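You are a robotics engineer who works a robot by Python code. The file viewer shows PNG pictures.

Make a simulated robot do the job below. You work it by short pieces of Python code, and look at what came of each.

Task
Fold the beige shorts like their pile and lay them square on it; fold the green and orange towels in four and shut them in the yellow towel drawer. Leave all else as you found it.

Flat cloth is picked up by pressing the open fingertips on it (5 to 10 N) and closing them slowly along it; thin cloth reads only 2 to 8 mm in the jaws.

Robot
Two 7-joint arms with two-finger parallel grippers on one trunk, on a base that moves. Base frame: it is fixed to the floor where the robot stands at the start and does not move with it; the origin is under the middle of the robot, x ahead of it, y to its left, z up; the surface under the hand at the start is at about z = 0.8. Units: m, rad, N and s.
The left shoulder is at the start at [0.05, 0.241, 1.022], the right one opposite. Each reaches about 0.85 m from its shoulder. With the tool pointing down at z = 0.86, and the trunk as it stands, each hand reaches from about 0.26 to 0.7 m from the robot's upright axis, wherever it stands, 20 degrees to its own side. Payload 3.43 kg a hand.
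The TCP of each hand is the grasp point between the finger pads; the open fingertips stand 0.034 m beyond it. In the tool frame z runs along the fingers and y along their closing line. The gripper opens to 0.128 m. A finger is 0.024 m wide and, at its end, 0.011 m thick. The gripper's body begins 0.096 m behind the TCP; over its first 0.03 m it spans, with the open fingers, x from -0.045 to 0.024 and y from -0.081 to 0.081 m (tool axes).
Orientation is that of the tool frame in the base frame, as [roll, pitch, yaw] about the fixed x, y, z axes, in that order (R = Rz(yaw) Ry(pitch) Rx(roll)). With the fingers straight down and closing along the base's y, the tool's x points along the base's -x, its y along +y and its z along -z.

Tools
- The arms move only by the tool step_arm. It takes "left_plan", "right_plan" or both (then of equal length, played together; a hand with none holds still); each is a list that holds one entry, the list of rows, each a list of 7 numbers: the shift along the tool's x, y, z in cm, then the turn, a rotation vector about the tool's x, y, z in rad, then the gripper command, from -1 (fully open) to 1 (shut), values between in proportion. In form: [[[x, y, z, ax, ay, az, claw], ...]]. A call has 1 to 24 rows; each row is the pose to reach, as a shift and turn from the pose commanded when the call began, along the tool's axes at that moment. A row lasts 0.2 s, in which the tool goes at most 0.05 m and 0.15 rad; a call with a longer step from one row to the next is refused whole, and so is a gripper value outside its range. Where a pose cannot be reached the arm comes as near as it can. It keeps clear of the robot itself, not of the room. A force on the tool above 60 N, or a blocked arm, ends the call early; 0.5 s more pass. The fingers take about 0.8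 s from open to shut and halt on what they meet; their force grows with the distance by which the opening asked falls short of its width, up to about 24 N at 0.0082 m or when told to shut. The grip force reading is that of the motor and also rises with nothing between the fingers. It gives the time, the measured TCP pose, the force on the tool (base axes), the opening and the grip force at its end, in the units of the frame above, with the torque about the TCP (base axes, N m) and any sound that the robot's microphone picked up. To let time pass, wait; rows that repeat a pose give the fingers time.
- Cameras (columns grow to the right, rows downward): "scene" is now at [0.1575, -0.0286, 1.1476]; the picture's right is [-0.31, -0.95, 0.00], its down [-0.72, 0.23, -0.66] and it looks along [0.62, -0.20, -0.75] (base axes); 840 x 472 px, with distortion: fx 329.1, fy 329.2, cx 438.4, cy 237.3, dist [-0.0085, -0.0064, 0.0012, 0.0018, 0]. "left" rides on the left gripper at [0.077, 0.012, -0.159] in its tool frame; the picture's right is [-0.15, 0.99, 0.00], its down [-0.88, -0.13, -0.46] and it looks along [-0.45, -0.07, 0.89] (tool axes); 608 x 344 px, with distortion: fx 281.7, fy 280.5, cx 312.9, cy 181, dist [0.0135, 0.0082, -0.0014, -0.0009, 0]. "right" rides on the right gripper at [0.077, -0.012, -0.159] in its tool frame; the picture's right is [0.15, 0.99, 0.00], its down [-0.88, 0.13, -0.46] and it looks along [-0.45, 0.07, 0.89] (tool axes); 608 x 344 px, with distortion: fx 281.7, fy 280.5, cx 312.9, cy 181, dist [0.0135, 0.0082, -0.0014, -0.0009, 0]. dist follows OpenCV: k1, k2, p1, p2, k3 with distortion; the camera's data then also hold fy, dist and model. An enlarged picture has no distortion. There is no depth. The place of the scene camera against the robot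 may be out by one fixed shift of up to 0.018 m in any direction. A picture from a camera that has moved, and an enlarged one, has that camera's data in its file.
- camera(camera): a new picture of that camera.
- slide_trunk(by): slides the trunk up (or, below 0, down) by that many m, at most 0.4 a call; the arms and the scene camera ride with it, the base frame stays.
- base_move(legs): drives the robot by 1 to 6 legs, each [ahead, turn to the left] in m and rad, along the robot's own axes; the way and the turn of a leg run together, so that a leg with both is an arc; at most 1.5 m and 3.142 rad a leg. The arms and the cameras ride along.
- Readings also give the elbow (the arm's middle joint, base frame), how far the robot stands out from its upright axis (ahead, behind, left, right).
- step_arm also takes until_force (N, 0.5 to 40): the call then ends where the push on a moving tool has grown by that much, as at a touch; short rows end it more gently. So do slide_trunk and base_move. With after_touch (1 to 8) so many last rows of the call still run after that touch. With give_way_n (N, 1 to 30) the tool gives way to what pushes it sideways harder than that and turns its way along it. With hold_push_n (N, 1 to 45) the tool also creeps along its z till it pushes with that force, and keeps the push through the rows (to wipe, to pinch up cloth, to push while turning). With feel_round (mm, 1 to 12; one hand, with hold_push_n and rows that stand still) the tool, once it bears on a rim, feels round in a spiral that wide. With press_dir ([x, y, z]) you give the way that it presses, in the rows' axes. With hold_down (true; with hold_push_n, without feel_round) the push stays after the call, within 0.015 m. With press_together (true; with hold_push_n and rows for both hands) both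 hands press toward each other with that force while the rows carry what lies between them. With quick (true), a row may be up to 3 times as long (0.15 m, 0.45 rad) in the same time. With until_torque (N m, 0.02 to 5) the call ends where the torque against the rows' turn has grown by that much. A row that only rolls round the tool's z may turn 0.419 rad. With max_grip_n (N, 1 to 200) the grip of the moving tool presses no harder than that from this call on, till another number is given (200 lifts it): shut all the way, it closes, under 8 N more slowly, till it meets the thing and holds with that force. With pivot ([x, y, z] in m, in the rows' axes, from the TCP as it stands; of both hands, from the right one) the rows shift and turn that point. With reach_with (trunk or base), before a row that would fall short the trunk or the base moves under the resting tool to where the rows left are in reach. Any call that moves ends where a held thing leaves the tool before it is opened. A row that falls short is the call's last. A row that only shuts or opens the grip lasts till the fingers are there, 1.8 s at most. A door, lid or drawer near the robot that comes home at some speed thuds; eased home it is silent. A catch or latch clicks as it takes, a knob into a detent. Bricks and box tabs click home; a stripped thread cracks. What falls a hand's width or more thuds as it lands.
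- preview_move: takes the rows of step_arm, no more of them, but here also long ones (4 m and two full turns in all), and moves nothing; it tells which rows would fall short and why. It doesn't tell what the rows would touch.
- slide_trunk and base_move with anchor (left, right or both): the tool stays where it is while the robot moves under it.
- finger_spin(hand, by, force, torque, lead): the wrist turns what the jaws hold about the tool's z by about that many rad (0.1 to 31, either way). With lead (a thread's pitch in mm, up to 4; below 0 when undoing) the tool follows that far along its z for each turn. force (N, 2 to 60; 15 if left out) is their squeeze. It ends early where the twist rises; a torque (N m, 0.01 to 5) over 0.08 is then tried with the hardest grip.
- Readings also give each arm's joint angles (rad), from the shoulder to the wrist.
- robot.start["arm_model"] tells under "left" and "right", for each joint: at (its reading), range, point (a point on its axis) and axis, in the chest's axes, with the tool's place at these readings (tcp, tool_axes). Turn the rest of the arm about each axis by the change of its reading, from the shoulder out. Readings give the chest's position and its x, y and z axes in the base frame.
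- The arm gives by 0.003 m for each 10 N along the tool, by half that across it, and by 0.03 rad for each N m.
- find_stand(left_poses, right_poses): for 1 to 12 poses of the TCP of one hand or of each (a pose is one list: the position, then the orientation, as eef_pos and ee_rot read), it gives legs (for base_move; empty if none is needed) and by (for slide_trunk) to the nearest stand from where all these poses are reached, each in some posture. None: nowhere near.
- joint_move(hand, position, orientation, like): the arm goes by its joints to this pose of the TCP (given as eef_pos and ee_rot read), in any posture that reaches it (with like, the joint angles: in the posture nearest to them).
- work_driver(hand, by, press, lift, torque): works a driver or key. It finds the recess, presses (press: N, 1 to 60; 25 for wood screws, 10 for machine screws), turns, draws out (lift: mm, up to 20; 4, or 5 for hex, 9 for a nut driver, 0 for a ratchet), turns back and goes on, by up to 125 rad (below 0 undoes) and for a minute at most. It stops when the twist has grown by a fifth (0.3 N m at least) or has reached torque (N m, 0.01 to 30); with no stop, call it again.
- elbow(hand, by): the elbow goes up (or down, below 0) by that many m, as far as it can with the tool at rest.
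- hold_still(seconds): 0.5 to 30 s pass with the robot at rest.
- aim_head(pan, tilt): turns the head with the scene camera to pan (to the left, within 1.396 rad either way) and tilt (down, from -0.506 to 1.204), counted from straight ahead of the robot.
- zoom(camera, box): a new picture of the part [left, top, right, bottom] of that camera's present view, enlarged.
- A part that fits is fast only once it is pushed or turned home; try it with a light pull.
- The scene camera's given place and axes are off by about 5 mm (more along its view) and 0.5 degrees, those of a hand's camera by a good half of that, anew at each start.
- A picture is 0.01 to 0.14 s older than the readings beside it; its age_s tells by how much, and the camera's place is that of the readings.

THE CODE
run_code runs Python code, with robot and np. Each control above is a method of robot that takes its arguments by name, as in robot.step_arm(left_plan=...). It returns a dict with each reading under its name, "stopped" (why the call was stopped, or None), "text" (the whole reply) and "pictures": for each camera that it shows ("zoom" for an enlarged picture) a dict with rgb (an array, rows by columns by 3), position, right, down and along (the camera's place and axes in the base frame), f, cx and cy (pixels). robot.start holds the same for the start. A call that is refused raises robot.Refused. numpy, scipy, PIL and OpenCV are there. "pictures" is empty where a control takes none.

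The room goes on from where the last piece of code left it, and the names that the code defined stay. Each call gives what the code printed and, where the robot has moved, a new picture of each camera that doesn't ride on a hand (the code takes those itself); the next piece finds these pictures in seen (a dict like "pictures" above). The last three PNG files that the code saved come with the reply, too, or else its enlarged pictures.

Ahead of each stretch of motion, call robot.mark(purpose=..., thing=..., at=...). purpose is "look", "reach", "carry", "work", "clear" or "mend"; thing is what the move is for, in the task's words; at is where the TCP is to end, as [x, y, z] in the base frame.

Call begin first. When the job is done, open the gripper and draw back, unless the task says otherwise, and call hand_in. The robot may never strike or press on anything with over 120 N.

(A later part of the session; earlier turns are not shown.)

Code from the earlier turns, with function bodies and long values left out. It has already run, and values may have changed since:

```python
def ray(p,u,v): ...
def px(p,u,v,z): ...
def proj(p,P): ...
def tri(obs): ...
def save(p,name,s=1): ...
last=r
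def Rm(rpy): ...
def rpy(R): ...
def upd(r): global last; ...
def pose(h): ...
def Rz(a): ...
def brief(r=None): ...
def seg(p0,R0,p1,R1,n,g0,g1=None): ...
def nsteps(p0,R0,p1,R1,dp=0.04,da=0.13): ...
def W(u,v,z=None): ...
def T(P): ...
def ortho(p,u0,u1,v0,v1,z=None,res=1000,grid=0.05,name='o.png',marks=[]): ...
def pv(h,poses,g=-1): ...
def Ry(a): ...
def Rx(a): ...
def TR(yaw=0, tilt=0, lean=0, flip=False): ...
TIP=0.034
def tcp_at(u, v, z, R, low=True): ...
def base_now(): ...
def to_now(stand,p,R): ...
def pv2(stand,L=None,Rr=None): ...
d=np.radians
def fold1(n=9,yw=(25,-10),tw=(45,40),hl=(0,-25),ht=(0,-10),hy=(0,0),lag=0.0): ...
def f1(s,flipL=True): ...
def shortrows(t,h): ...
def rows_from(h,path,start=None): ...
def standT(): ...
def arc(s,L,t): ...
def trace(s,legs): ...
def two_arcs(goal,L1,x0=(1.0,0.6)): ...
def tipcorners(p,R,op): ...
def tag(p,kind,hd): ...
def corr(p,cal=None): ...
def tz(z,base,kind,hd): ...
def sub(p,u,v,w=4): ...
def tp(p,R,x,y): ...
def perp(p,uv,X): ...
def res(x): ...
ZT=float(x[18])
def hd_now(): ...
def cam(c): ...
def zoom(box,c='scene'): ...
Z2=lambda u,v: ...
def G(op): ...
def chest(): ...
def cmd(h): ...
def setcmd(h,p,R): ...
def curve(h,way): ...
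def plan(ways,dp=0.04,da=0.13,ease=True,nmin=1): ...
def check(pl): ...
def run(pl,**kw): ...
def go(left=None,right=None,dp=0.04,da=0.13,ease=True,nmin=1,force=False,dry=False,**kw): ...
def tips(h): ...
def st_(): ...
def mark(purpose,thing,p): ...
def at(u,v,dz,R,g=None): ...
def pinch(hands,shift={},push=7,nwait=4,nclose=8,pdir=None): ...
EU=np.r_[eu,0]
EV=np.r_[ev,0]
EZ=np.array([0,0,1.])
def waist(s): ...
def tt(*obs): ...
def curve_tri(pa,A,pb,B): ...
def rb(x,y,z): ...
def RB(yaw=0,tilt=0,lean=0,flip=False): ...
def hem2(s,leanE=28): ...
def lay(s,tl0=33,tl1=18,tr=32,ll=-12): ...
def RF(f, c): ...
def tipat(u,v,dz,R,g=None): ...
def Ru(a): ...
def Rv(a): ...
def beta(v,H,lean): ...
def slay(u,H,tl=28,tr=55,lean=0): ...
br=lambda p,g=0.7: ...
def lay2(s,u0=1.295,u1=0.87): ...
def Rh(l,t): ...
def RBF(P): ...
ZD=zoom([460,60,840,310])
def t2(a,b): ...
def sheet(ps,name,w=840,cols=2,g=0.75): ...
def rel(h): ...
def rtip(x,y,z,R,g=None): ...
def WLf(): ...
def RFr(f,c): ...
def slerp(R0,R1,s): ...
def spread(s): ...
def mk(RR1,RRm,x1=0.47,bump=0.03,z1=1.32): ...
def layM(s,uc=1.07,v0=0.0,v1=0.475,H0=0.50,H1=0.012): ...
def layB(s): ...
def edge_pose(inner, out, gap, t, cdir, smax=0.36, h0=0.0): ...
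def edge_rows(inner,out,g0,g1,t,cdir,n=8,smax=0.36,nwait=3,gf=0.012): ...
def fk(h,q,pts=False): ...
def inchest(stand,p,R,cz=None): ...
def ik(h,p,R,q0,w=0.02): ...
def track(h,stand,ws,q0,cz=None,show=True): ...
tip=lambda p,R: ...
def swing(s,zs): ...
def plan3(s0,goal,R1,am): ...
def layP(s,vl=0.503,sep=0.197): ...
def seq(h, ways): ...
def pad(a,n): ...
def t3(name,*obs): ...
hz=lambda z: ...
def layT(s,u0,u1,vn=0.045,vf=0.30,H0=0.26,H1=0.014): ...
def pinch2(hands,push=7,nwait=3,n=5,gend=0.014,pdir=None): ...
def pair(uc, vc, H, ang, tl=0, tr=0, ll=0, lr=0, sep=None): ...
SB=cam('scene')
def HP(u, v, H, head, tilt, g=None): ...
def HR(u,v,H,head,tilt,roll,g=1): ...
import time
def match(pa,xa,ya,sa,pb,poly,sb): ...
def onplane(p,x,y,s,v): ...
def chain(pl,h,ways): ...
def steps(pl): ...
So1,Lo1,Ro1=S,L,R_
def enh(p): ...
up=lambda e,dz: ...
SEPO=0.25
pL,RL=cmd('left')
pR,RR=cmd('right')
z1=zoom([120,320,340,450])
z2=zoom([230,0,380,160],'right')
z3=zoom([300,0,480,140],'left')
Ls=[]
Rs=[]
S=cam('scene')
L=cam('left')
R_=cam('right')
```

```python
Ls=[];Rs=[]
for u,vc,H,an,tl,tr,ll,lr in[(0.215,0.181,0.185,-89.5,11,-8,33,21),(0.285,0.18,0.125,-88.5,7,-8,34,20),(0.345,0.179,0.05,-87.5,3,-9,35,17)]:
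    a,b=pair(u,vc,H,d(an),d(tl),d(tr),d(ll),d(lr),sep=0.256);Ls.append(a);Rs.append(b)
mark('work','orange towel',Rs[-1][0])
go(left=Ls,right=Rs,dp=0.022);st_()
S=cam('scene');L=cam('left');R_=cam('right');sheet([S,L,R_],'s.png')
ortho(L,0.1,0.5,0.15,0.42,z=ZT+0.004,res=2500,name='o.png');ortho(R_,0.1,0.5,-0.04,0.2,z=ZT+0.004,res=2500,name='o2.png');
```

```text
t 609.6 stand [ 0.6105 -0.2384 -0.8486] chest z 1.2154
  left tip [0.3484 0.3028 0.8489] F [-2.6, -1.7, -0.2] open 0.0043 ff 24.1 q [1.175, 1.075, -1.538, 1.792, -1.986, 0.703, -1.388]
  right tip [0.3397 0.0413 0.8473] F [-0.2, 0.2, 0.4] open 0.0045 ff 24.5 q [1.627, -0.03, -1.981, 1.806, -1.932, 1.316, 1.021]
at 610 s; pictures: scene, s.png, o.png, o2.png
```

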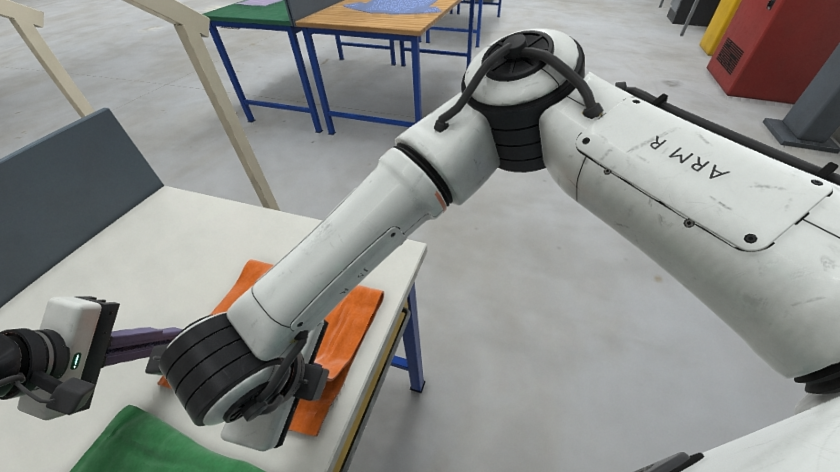

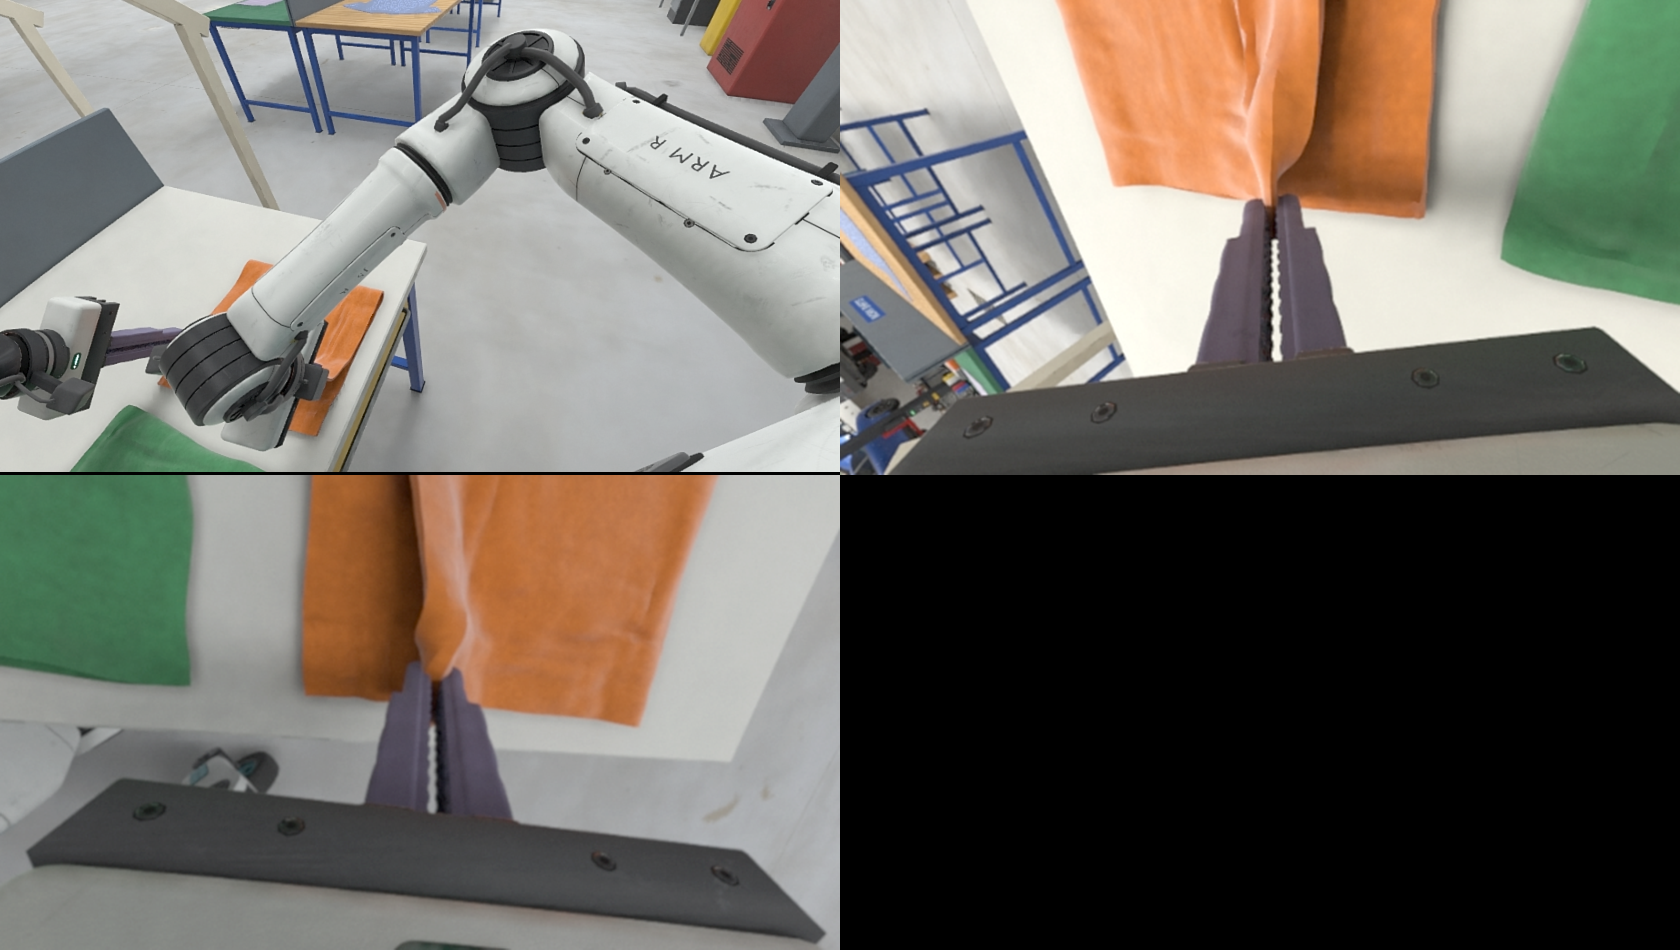

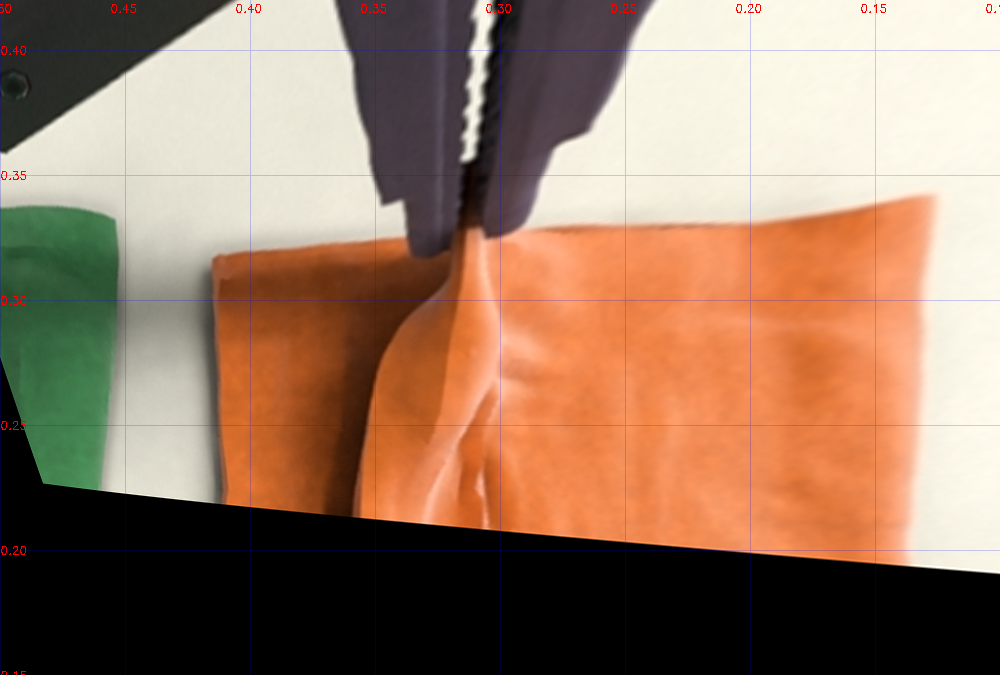

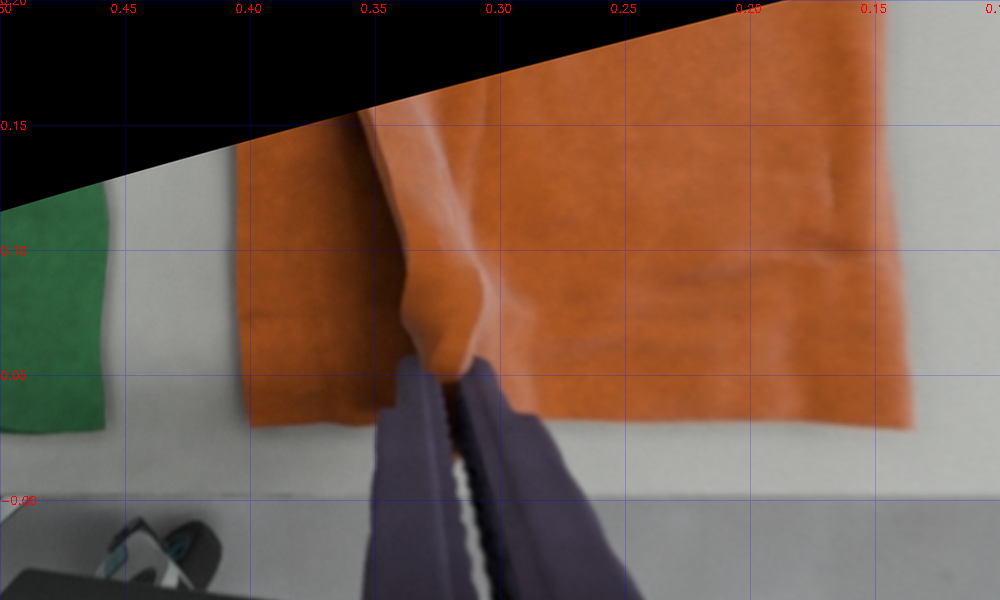

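```python
Ls=[];Rs=[]
for u,vc,H,an,tl,tr,ll,lr in[(0.368,0.178,0.043,-87.5,2,-9,35,17),(0.377,0.178,0.017,-87.5,0,-9,35,16)]:
    a,b=pair(u,vc,H,d(an),d(tl),d(tr),d(ll),d(lr),sep=0.256);Ls.append(a);Rs.append(b)
Ls[-1]=up(Ls[-1],0.004)
mark('work','orange towel',Rs[-1][0])
go(left=Ls,right=Rs,dp=0.014);st_()
S=cam('scene');L=cam('left');R_=cam('right');sheet([L,R_],'s.png')
ortho(L,0.1,0.5,0.15,0.42,z=ZT+0.006,res=2500,name='o.png');ortho(R_,0.1,0.5,-0.04,0.2,z=ZT+0.006,res=2500,name='o2.png');
```

```text
t 611.1 stand [ 0.6105 -0.2384 -0.8486] chest z 1.2154
  left tip [0.3807 0.3054 0.8199] F [-3.0, -1.7, 0.7] open 0.0043 ff 24.6 q [1.112, 1.141, -1.559, 1.773, -1.868, 0.604, -1.548]
  right tip [0.3705 0.0398 0.814 ] F [-0.8, 1.4, 1.1] open 0.0045 ff 23.5 q [1.546, -0.106, -2.018, 1.758, -1.979, 1.304, 1.084]
at 611 s; pictures: scene, s.png, o.png, o2.png
```

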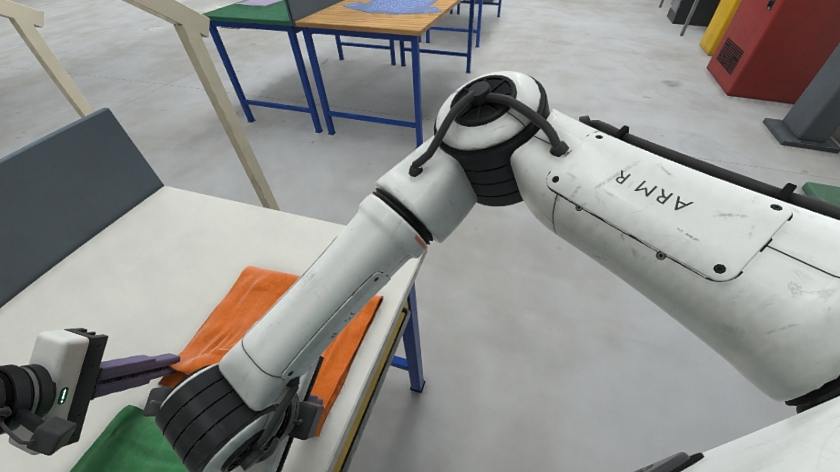

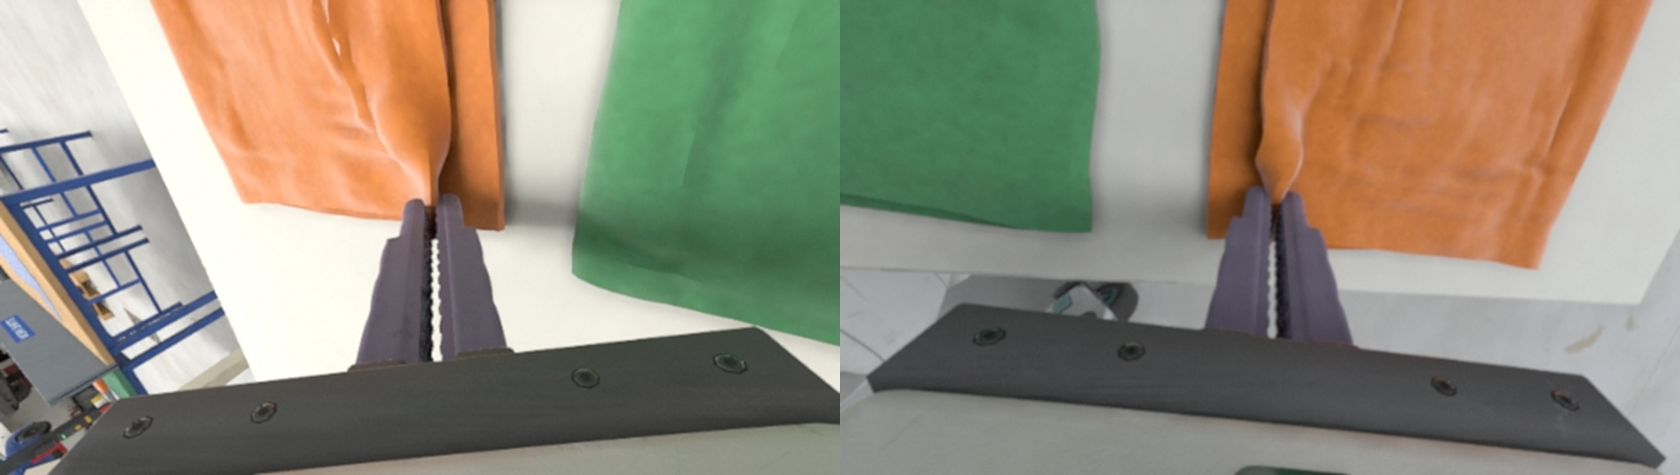

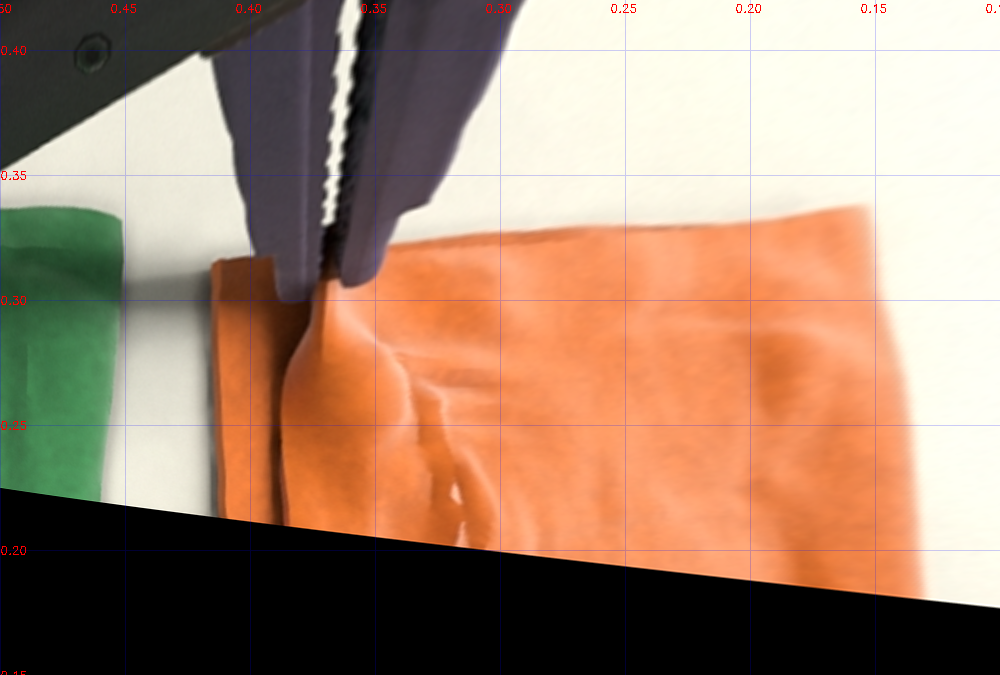

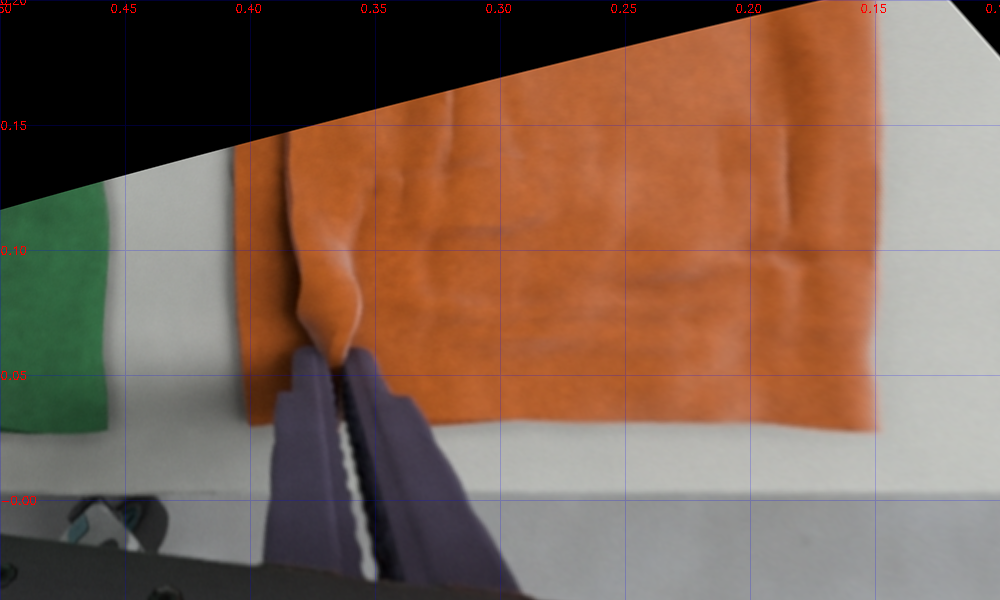

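```python
pl={}
pL,RL=cmd('left');pR,RR=cmd('right');g38=G(0.038)
pL1=pL+EU*0.014;pR1=pR+EU*0.014+EZ*0.002
pl['left']=[(pL+(pL1-pL)*i/2,RL,1.0) for i in(1,2)]+[(pL1,RL,g38)]*3;pl['right']=[(pR+(pR1-pR)*i/2,RR,1.0) for i in(1,2)]+[(pR1,RR,g38)]*3
hl=rtip(0.48,0.20,0.96,RFr((0.25,-0.1,-1),(-0.3,-1,0)),G(0.055));hr=rtip(0.35,-0.16,0.96,RFr((0.1,0.15,-1),(0.25,1,0)),G(0.045))
chain(pl,'left',[((pL1+EU*0.012+EZ*0.045,RL,g38),3),(hl,7)])
chain(pl,'right',[((pR1+EU*0.004+EZ*0.05,RR,g38),3),(hr,7)])
print(steps(pl));t=check(pl);print(t);assert 'every row' in t
mark('clear','orange towel',hr[0])
run(pl);st_()
S=cam('scene');L=cam('left');R_=cam('right');sheet([S,L,R_],'s.png');Sside=S;Rside=R_
ortho(S,0.05,0.6,-0.05,0.42,z=ZT+0.008,res=1800,name='o.png');
```

```text
{'left': (np.float64(0.019), 0.073), 'right': (np.float64(0.036), 0.07)}
every row is in reach
t 615.2 stand [ 0.6105 -0.2384 -0.8486] chest z 1.2138
  left tip [0.3817 0.2302 0.9605] F [-1.6, -1.2, -0.2] open 0.0553 ff 0.1 q [1.494, 0.929, -1.454, 1.99, -1.759, 1.431, -0.794]
  right tip [ 0.2373 -0.1373  0.9574] F [-0.5, 0.4, 1.6] open 0.0455 ff 0.1 q [1.916, 0.949, -1.906, 2.327, -1.52, 1.229, 0.019]
at 615 s; pictures: scene, s.png, o.png
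```

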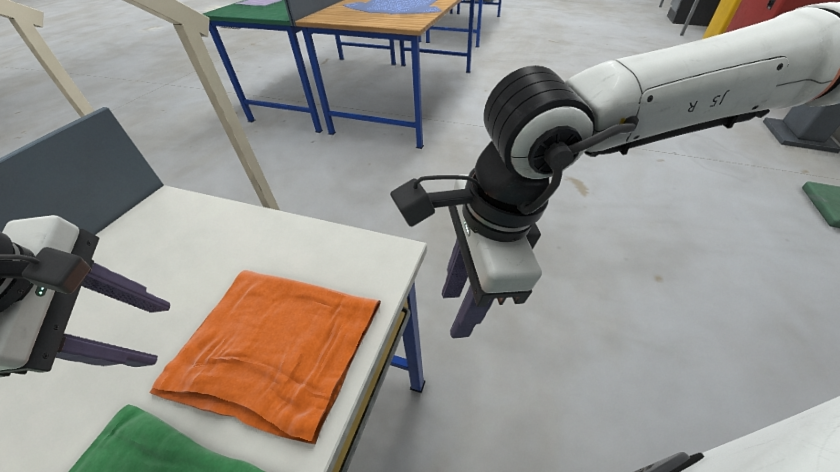

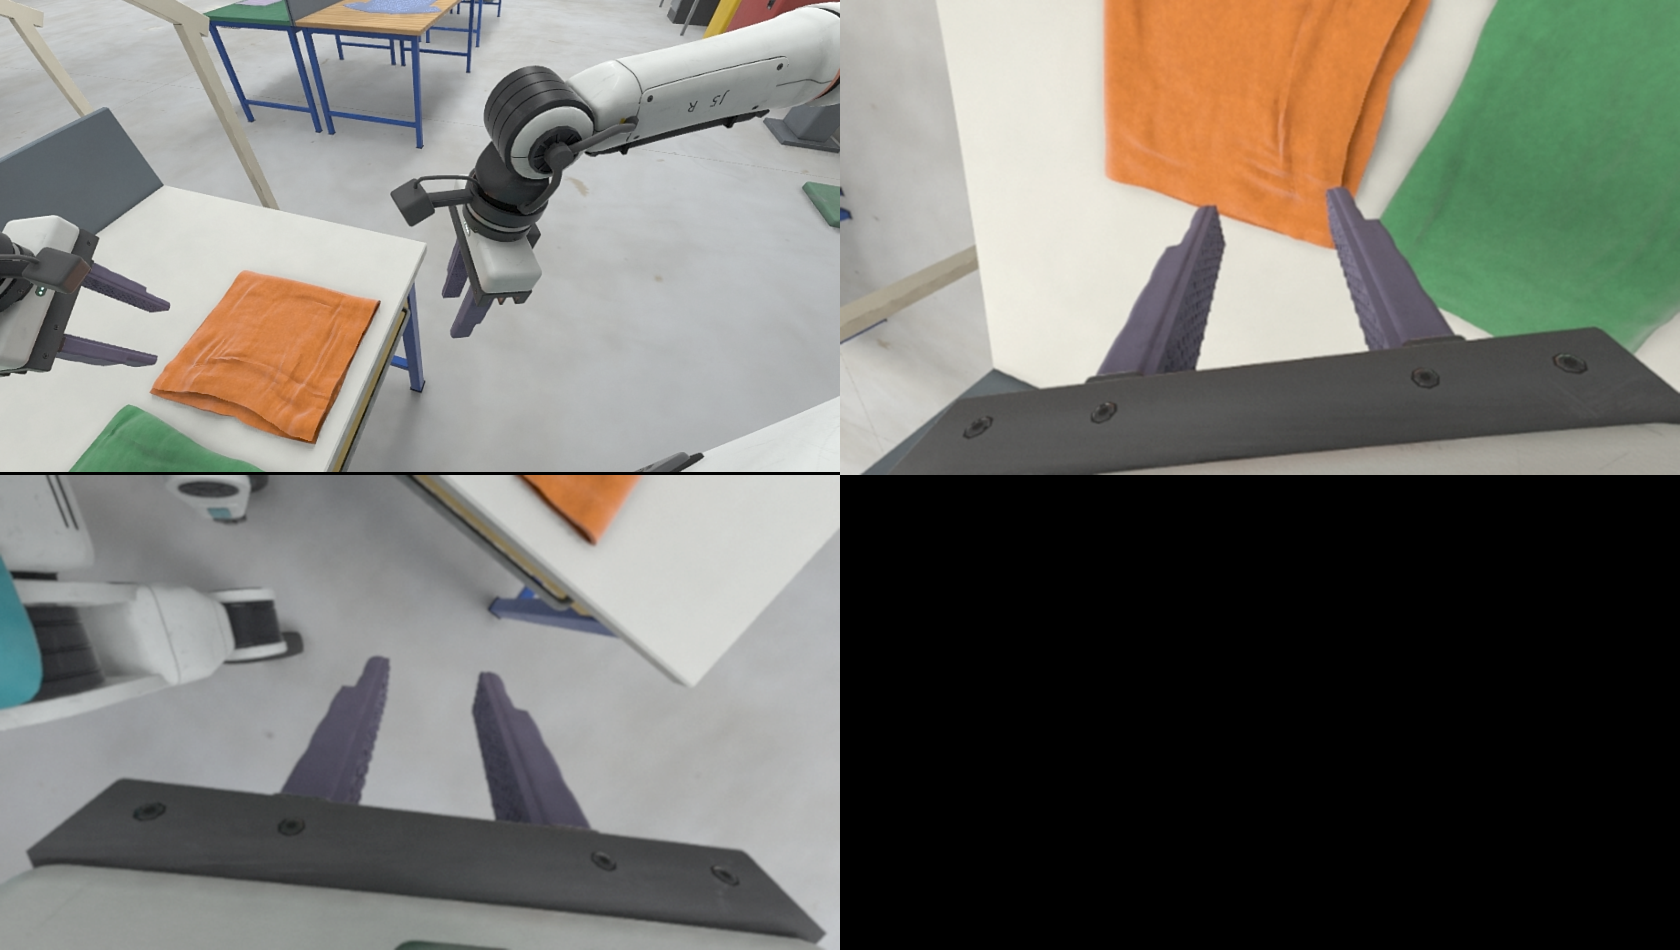

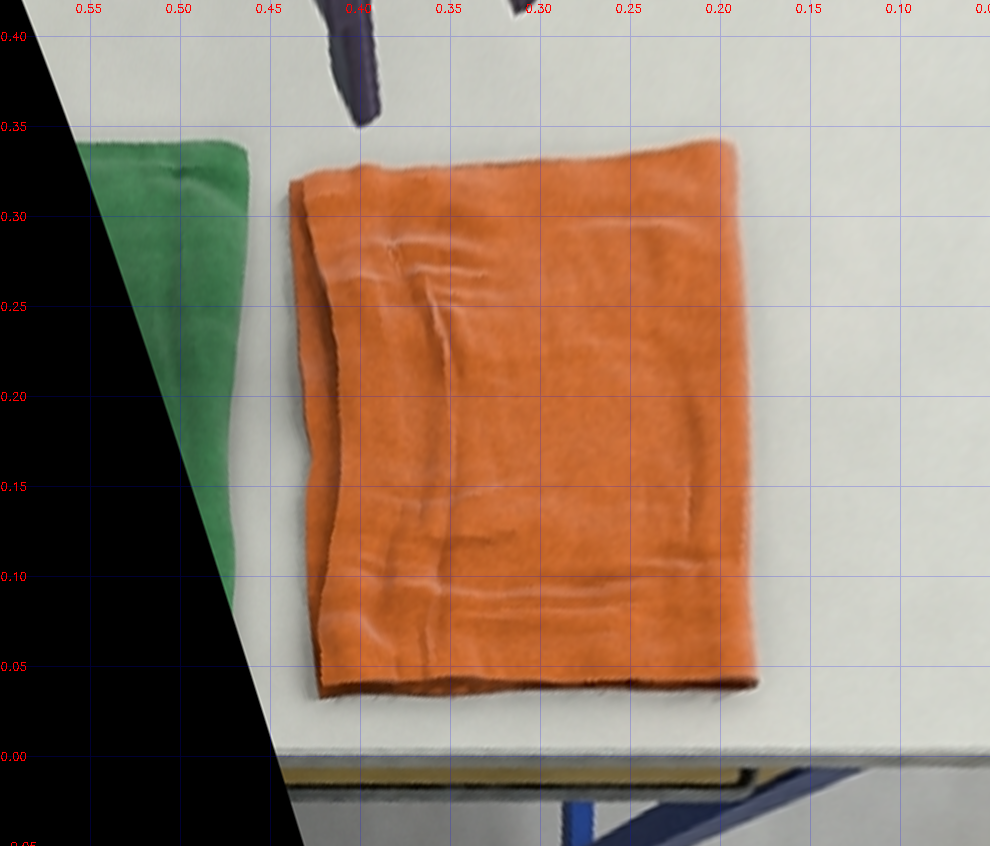

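```python
z1=zoom([370,285,450,345]);z2=zoom([360,45,470,115],'right');z3=zoom([290,0,470,115],'right')
sheet([z1,z2,z3,ZD],'s.png',w=900,g=0.7);s1=900/z1['rgb'].shape[1];s2=900/z2['rgb'].shape[1]
save(br(SB)[420:472,480:780],'a.png',5);save(br(So1)[320:472,400:620],'b.png',5)
print(np.round(T(ZD['position']),3))
```

```text
[ 0.848 -0.282  0.951]
at 615 s; pictures: s.png, a.png, b.png
```

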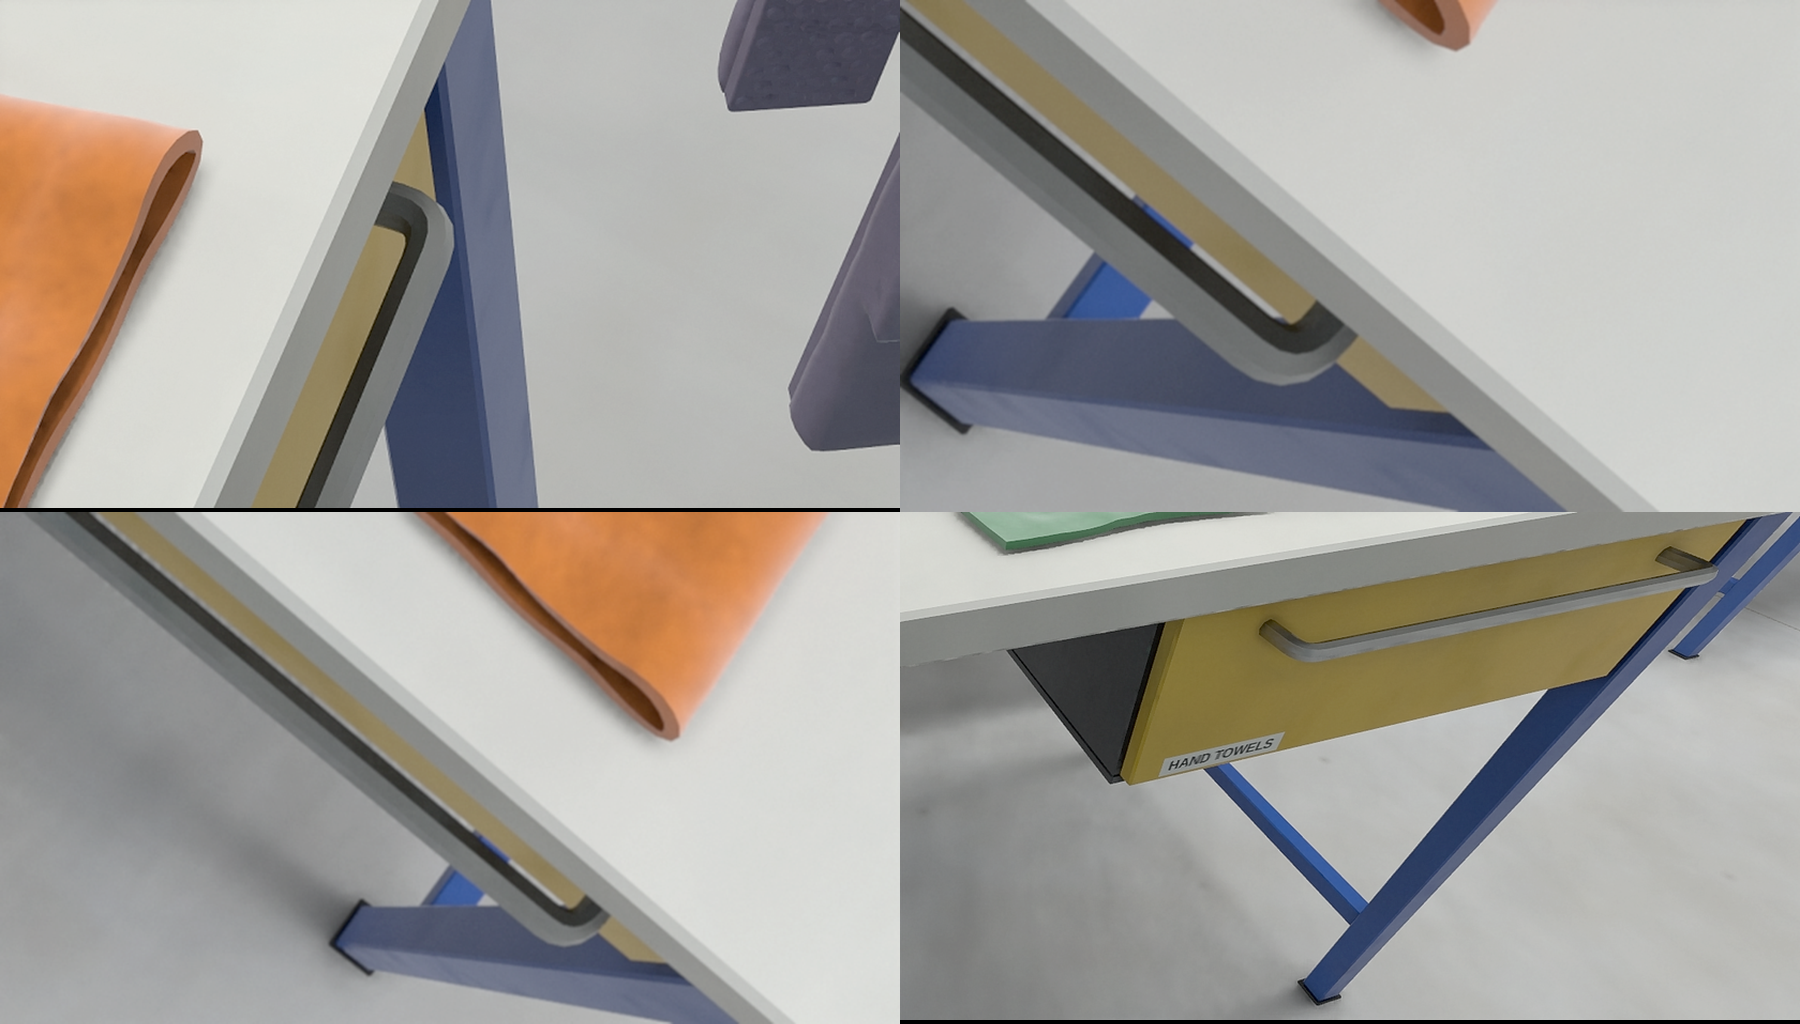

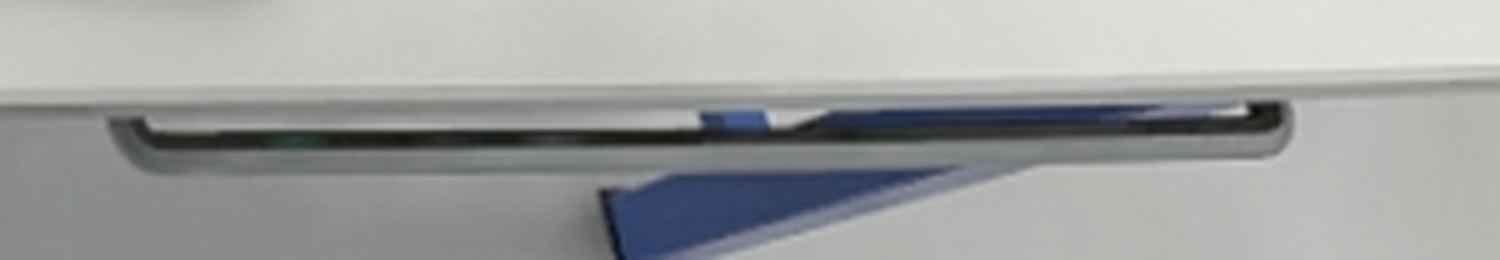

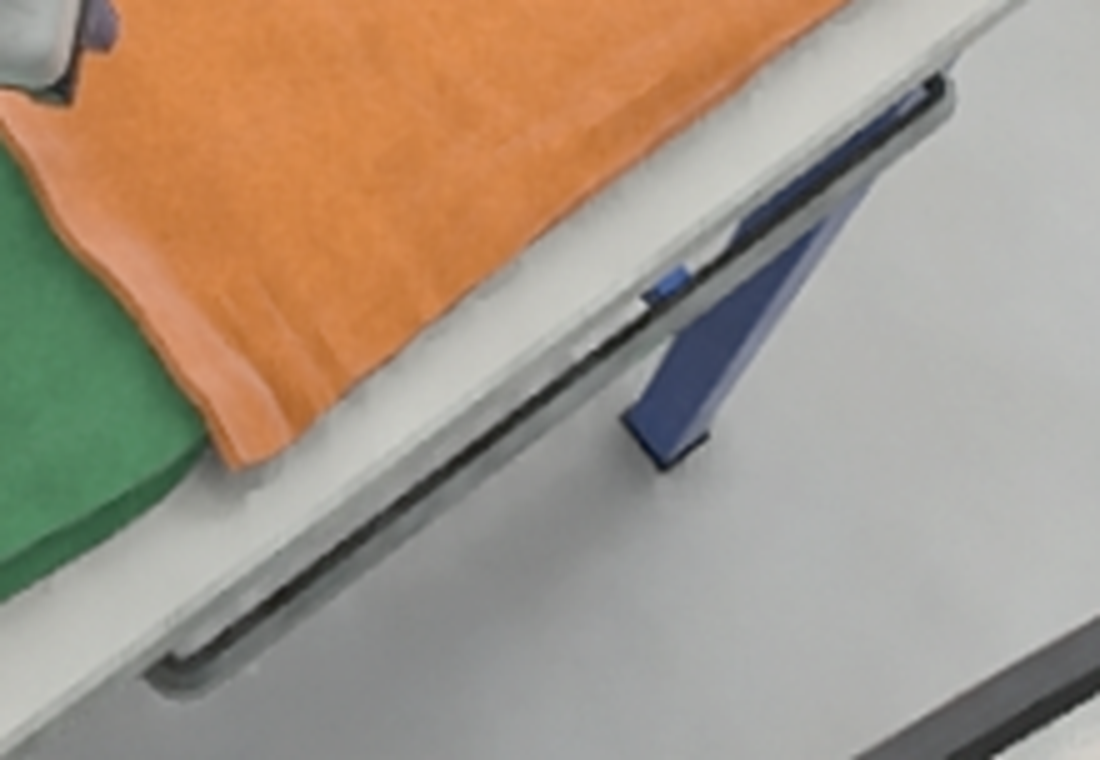

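```python
sD=900/ZD['rgb'].shape[1]
def line_vz(obs):
    # line parallel to u: each observation gives a line in the (v,z) plane
    A=[];b=[]
    for p,x,y,s in obs:
        o,dd=ray(p,x/s,y/s);o=T(o);dv,dz=dd@EV,dd[2];n=np.array([dz,-dv]);n/=np.linalg.norm(n);A.append(n);b.append(n@o[1:])
    A=np.array(A);b=np.array(b);x=np.linalg.lstsq(A,b,rcond=None)[0];return np.round(x,4),np.round(A@x-b,4)
def u_at(p,x,y,s,v=None,z=None):
    o,dd=ray(p,x/s,y/s);t=(v-T(o)[1])/(dd@EV) if v is not None else (z-o[2])/dd[2];return np.round(T(o+dd*t),3)
print('bar',line_vz([(z1,366,400,s1),(z2,100,147,s2),(ZD,600,101,sD),(SB,480+700/5,420+150/5,1)]))
print('bar2',line_vz([(z2,100,147,s2),(ZD,600,101,sD)]))
print('table edge top',line_vz([(z2,400,245,s2),(ZD,400,50,sD),(z1,310,260,s1)]))
print('front bottom',line_vz([(z2,300,262,s2),(ZD,500,209,sD)]))
for nm,(x,y) in {'postL':(367,114),'postR':(763,41),'BL':(231,272),'BR':(706,164),'TL':(284,107),'boxBL':(215,271),'boxback':(108,138)}.items(): print(nm,u_at(ZD,x,y,sD,v=0.012))
t3('BR',(ZD,706,164,sD),(z2,492,407,s2));t3('bend',(ZD,812,61,sD),(z2,385,368,s2),(z1,432,222,s1))
```

```text
bar (array([-0.005 ,  0.7366]), array([ 0.0036, -0.0052, -0.0001,  0.0017]))
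bar2 (array([-0.0113,  0.7413]), array([0., 0.]))
table edge top (array([0.0015, 0.7927]), array([-0.0051, -0.0004,  0.0054]))
front bottom (array([0.0222, 0.627 ]), array([0., 0.]))
postL [0.529 0.012 0.748]
postR [0.191 0.012 0.747]
BL [0.594 0.012 0.637]
BR [0.126 0.012 0.634]
TL [0.594 0.012 0.763]
boxBL [0.608 0.012 0.642]
boxback [0.704 0.012 0.764]
BR [ 0.0596  0.0342 -0.1934] [0.0044 0.0044]
bend [ 0.1376 -0.0012 -0.0696] [0.0017 0.008  0.0071]
at 615 s; pictures: none, as the robot has not moved
```

```python
def HB(u,vbar,down,yaw=0,g=None,side=1,depth=0.016,zb=0.738):
    # fingers point +v and 'down' degrees below level, closing across the bar; camera toward side*u
    f=np.array([np.sin(d(yaw)),np.cos(d(yaw))*np.cos(d(down)),-np.cos(d(yaw))*np.sin(d(down))]);R=RF(f,(side,0,0))
    return (W(u,vbar,zb)+R[:,2]*(depth-TIP),R,g)
def P2(ul,ur,v,H,tl,tr,l=0):
    a,b=pair((ul+ur)/2,v,H,0,d(-tl),d(-tr),d(l),d(l),sep=ul-ur);return a,b
qL=last['left_joint angles'];qR=last['right_joint angles']
A=np.array([0.44,-0.55,0.0])
for side in(1,-1):
    ws=[HB(0.25,-0.08,35,0,side=side),HB(0.25,-0.01,35,0,side=side),HB(0.25,-0.15,45,5,side=side),HB(0.25,-0.28,55,10,side=side)]
    track('right',A,ws,qR);print(pv2(A,None,[w[:2] for w in ws]))
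for v0 in(-0.405,-0.42):
    B=np.array([0.44,v0,0.0]);print('v0',v0)
    for nm,pin in(('green',P2(0.668,0.478,0.195,0.006,5,20)),('orange',P2(0.39,0.19,0.185,0.006,20,5))):
        w=[pin,P2(0.435,0.235,0.02,0.19,10,8),P2(0.435,0.235,-0.045,-0.03,10,8),P2(0.435,0.235,-0.155,-0.145,10,8),P2(0.435,0.235,-0.18,-0.145,10,8)]
        print(nm);track('left',B,[x[0] for x in w],qL);track('right',B,[x[1] for x in w],qR)
        print(pv2(B,[x[0][:2] for x in w],[x[1][:2] for x in w]))
```

```text
r [ 1.42  0.25 -2.57  1.85 -2.86  1.34  0.89] 0.457 elbow [ 0.35 -0.31 -0.06] wrist [ 0.29 -0.14 -0.3 ]
  r [ 1.46  0.25 -2.57  1.66 -2.86  1.11  0.83] 0.372 elbow [ 0.35 -0.31 -0.05] wrist [ 0.35 -0.15 -0.31]
  r [ 1.47  0.36 -2.57  2.07 -2.86  1.26  0.83] 0.477 elbow [ 0.34 -0.34 -0.05] wrist [ 0.25 -0.16 -0.27]
  r [ 1.38  0.41 -2.57  2.33 -2.86  1.39  0.84] 0.602 elbow [ 0.33 -0.36 -0.07] wrist [ 0.17 -0.16 -0.24]
right hand would fall short: row 1, 2, 3, 4 (row 1: joint 5 at its end (1 is at the shoulder); short by 0.094 m and 0.314 rad; another posture of the arm reaches the last pose; with reach_with the robot looks for a place from which the rows are in reach)
  r [ 0.76  0.77 -1.81  1.87 -0.39 -1.18  0.34] 0.001 elbow [ 0.21 -0.44 -0.17] wrist [ 0.26 -0.19 -0.33]
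  r [ 0.85  0.69 -1.77  1.68 -0.27 -1.03  0.3 ] 0.0 elbow [ 0.24 -0.42 -0.17] wrist [ 0.33 -0.19 -0.33]
  r [ 0.77  0.91 -1.87  2.08 -0.29 -1.12  0.29] 0.0 elbow [ 0.19 -0.47 -0.15] wrist [ 0.22 -0.21 -0.3 ]
  r [ 0.65  1.06 -1.99  2.32 -0.39 -1.13  0.32] 0.0 elbow [ 0.14 -0.5  -0.14] wrist [ 0.13 -0.23 -0.27]
right hand would fall short: row 1, 2, 3, 4 (row 1: the arm would meet the robot's body; short by 0.046 m and 0.489 rad; another posture of the arm reaches the last pose; with reach_with the robot looks for a place from which the rows are in reach)
v0 -0.405
green
  l [ 1.28  0.46 -1.47  0.89 -1.67  1.35 -1.14] 0.001 elbow [ 0.33  0.36 -0.08] wrist [ 0.6   0.25 -0.14]
  l [ 1.53  0.35 -1.39  1.73 -1.55  1.57 -0.19] 0.0 elbow [ 0.35  0.33 -0.01] wrist [0.43 0.04 0.04]
  l [ 1.15  0.37 -1.68  1.8  -2.01  1.24 -0.08] 0.0 elbow [ 0.32  0.33 -0.12] wrist [ 0.36  0.04 -0.18]
  l [ 0.85  0.34 -1.86  1.81 -2.41  1.13  0.13] 0.0 elbow [ 0.27  0.33 -0.2 ] wrist [ 0.25  0.04 -0.29]
  l [ 0.82  0.34 -1.88  1.86 -2.48  1.16  0.19] 0.0 elbow [ 0.26  0.33 -0.21] wrist [ 0.23  0.04 -0.29]
  r [ 1.32 -0.07 -1.68  0.5  -1.29  1.13 -1.09] 0.003 elbow [ 0.35 -0.2  -0.08] wrist [ 0.6  -0.05 -0.15]
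  r [ 1.73  0.95 -1.62  1.94 -1.38  1.49 -0.58] 0.001 elbow [ 0.24 -0.48  0.03] wrist [ 0.43 -0.24  0.04]
  r [ 1.29  0.97 -1.86  2.03 -1.9   1.06 -0.45] 0.0 elbow [ 0.23 -0.49 -0.06] wrist [ 0.36 -0.24 -0.18]
  r [ 0.92  0.96 -1.96  2.04 -2.41  0.88 -0.17] 0.0 elbow [ 0.2  -0.49 -0.12] wrist [ 0.25 -0.24 -0.29]
  r [ 0.88  0.99 -1.97  2.09 -2.5   0.9  -0.11] 0.0 elbow [ 0.19 -0.49 -0.13] wrist [ 0.22 -0.24 -0.29]
every row is in reach
orange
  l [ 1.24 -0.06 -1.39  0.58 -1.63  1.2  -1.01] 0.002 elbow [ 0.34  0.2  -0.1 ] wrist [ 0.59  0.04 -0.15]
  l [ 1.51  0.34 -1.37  1.73 -1.57  1.59 -0.19] 0.0 elbow [ 0.35  0.33 -0.01] wrist [0.43 0.04 0.04]
  l [ 1.13  0.37 -1.66  1.8  -2.02  1.26 -0.09] 0.0 elbow [ 0.32  0.34 -0.13] wrist [ 0.36  0.04 -0.18]
  l [ 0.84  0.35 -1.84  1.81 -2.42  1.14  0.11] 0.0 elbow [ 0.27  0.33 -0.2 ] wrist [ 0.25  0.04 -0.29]
  l [ 0.8   0.35 -1.86  1.86 -2.48  1.17  0.18] 0.0 elbow [ 0.26  0.33 -0.21] wrist [ 0.23  0.04 -0.29]
  r [ 1.44  0.52 -1.85  0.97 -1.38  1.19 -1.15] 0.001 elbow [ 0.33 -0.38 -0.04] wrist [ 0.59 -0.27 -0.14]
  r [ 1.82  0.95 -1.74  1.94 -1.34  1.43 -0.6 ] 0.0 elbow [ 0.24 -0.48  0.05] wrist [ 0.43 -0.24  0.04]
  r [ 1.38  0.96 -1.97  2.03 -1.88  1.01 -0.43] 0.0 elbow [ 0.24 -0.48 -0.04] wrist [ 0.36 -0.24 -0.18]
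  r [ 0.99  0.94 -2.04  2.04 -2.41  0.85 -0.13] 0.0 elbow [ 0.21 -0.48 -0.11] wrist [ 0.25 -0.24 -0.29]
  r [ 0.94  0.97 -2.05  2.09 -2.51  0.87 -0.07] 0.0 elbow [ 0.2  -0.49 -0.12] wrist [ 0.22 -0.24 -0.29]
every row is in reach
v0 -0.42
green
  l [ 1.29  0.39 -1.46  0.75 -1.67  1.35 -1.22] 0.001 elbow [ 0.33  0.34 -0.08] wrist [ 0.61  0.25 -0.14]
  l [ 1.53  0.33 -1.39  1.67 -1.56  1.57 -0.24] 0.0 elbow [ 0.35  0.32 -0.01] wrist [0.44 0.04 0.04]
  l [ 1.15  0.36 -1.66  1.75 -1.99  1.24 -0.13] 0.0 elbow [ 0.32  0.33 -0.12] wrist [ 0.38  0.04 -0.18]
  l [ 0.86  0.34 -1.83  1.78 -2.38  1.12  0.08] 0.0 elbow [ 0.27  0.33 -0.2 ] wrist [ 0.27  0.04 -0.29]
  l [ 0.83  0.35 -1.85  1.84 -2.44  1.15  0.14] 0.0 elbow [ 0.27  0.33 -0.21] wrist [ 0.24  0.04 -0.29]
  r [ 1.31 -0.22 -1.64  0.18 -1.26  1.18 -1.26] 0.026 elbow [ 0.34 -0.15 -0.08] wrist [ 0.61 -0.06 -0.15]
  r [ 1.71  0.92 -1.6   1.88 -1.39  1.5  -0.61] 0.001 elbow [ 0.25 -0.48  0.03] wrist [ 0.44 -0.24  0.04]
  r [ 1.29  0.95 -1.83  1.97 -1.87  1.07 -0.49] 0.0 elbow [ 0.24 -0.48 -0.06] wrist [ 0.37 -0.24 -0.18]
  r [ 0.93  0.95 -1.93  2.   -2.36  0.88 -0.22] 0.0 elbow [ 0.2  -0.48 -0.12] wrist [ 0.27 -0.24 -0.29]
  r [ 0.89  0.98 -1.94  2.06 -2.45  0.89 -0.16] 0.0 elbow [ 0.19 -0.49 -0.12] wrist [ 0.24 -0.24 -0.29]
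right hand would fall short: row 1 (row 1: the arm is stretched; short by 0.006 m and 0.0 rad; another posture of the arm reaches the last pose; with reach_with the robot looks for a place from which the rows are in reach)
orange
  l [ 1.26 -0.18 -1.34  0.31 -1.61  1.21 -1.16] 0.005 elbow [ 0.34  0.17 -0.09] wrist [ 0.6   0.04 -0.15]
  l [ 1.5   0.33 -1.35  1.67 -1.58  1.6  -0.24] 0.001 elbow [ 0.35  0.32 -0.02] wrist [0.44 0.04 0.04]
  l [ 1.12  0.36 -1.63  1.75 -2.    1.27 -0.14] 0.0 elbow [ 0.32  0.33 -0.13] wrist [ 0.38  0.04 -0.18]
  l [ 0.83  0.35 -1.8   1.78 -2.39  1.14  0.06] 0.0 elbow [ 0.27  0.33 -0.2 ] wrist [ 0.27  0.04 -0.29]
  l [ 0.8   0.35 -1.82  1.84 -2.45  1.17  0.12] 0.0 elbow [ 0.26  0.33 -0.21] wrist [ 0.24  0.04 -0.29]
  r [ 1.43  0.46 -1.82  0.84 -1.37  1.22 -1.22] 0.001 elbow [ 0.33 -0.36 -0.05] wrist [ 0.6  -0.27 -0.14]
  r [ 1.8   0.92 -1.73  1.88 -1.35  1.44 -0.63] 0.0 elbow [ 0.25 -0.48  0.04] wrist [ 0.44 -0.24  0.04]
  r [ 1.38  0.93 -1.95  1.97 -1.84  1.01 -0.47] 0.0 elbow [ 0.24 -0.48 -0.05] wrist [ 0.37 -0.24 -0.18]
  r [ 1.01  0.93 -2.02  2.   -2.36  0.85 -0.17] 0.0 elbow [ 0.21 -0.48 -0.11] wrist [ 0.27 -0.24 -0.29]
  r [ 0.96  0.96 -2.03  2.06 -2.45  0.86 -0.11] 0.0 elbow [ 0.2  -0.48 -0.12] wrist [ 0.24 -0.24 -0.29]
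every row is in reach
at 615 s; pictures: scene
```

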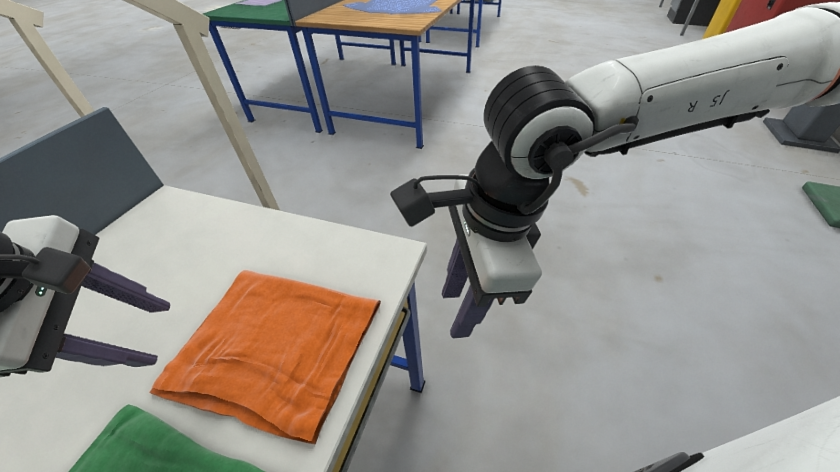

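```python
print(last['trunk travel left (down, up)'])
for dz in(0.0,-0.14):
  for down in(25,35):
    for yaw in(25,40):
      for side in(1,):
        A=np.array([0.44,-0.55,0.0,dz]);cz=last['chest position'][2]+dz
        ws=[HB(0.27,-0.08,down,yaw,side=side),HB(0.31,-0.01,down,yaw,side=side),HB(0.31,-0.15,down+8,yaw,side=side),HB(0.31,-0.28,down+16,yaw,side=side)]
        q=qR;out=[]
        for w in ws:
            q,e=ik('right',*inchest(A,w[0],w[1],cz),q);out.append((np.round(q,2).tolist(),round(e,3)))
        print(dz,down,yaw,side,out[1],out[3],pv2(A,None,[w[:2] for w in ws])[:120])
```

```text
[-0.387, 0.014]
0.0 25 25 1 ([0.03, 0.45, -0.57, 1.51, -2.85, 0.13, -1.26], np.float64(0.0)) ([-0.84, 0.42, -0.28, 2.14, -2.86, 0.3, -1.48], np.float64(0.0)) right hand would fall short: row 4 (row 4: the arm would meet the robot's body; short by 0.017 m and 0.017 rad; no clear
0.0 25 40 1 ([0.81, 0.74, -1.8, 1.32, -1.82, -0.49, -1.47], np.float64(0.0)) ([0.54, 1.1, -1.97, 2.02, -1.38, -0.64, -2.14], np.float64(0.0)) every row is in reach
0.0 35 25 1 ([0.15, 0.55, -0.69, 1.58, -2.81, 0.35, -1.07], np.float64(0.0)) ([-0.76, 0.48, -0.29, 2.22, -2.86, 0.58, -1.31], np.float64(0.0)) every row is in reach
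0.0 35 40 1 ([0.9, 0.77, -1.83, 1.39, -1.82, -0.31, -1.33], np.float64(0.0)) ([0.8, 1.1, -2.17, 2.08, -1.14, -0.55, -2.13], np.float64(0.0)) every row is in reach
-0.14 25 25 1 ([0.04, 0.56, -0.46, 1.98, -2.84, 0.56, -1.14], np.float64(0.0)) ([-0.99, 0.49, -0.17, 2.51, -2.86, 0.43, -1.4], np.float64(0.276)) right hand would fall short: row 4 (row 4: joint 4 at its end (1 is at the shoulder); short by 0.065 m and 0.07 rad; no 
-0.14 25 40 1 ([0.46, 0.95, -1.01, 1.82, -2.5, 0.09, -1.01], np.float64(0.0)) ([-0.92, 1.04, -0.15, 2.51, -2.86, 0.26, -0.9], np.float64(0.0)) every row is in reach
-0.14 35 25 1 ([0.31, 0.76, -0.73, 2.0, -2.77, 0.7, -0.81], np.float64(0.0)) ([-0.77, 0.84, -0.25, 2.51, -2.86, 0.57, -0.93], np.float64(0.438)) right hand would fall short: row 4 (row 4: joint 4, 5 at its end (1 is at the shoulder); short by 0.084 m and 0.105 rad;
-0.14 35 40 1 ([1.53, 0.9, -2.3, 1.83, -1.11, -0.34, -1.74], np.float64(0.0)) ([1.43, 1.4, -2.57, 2.51, -0.74, -0.42, -2.5], np.float64(0.082)) right hand would fall short: row 4 (row 4: joint 4 at its end (1 is at the shoulder); short by 0.015 m and 0.017 rad; no
at 615 s; pictures: scene
```

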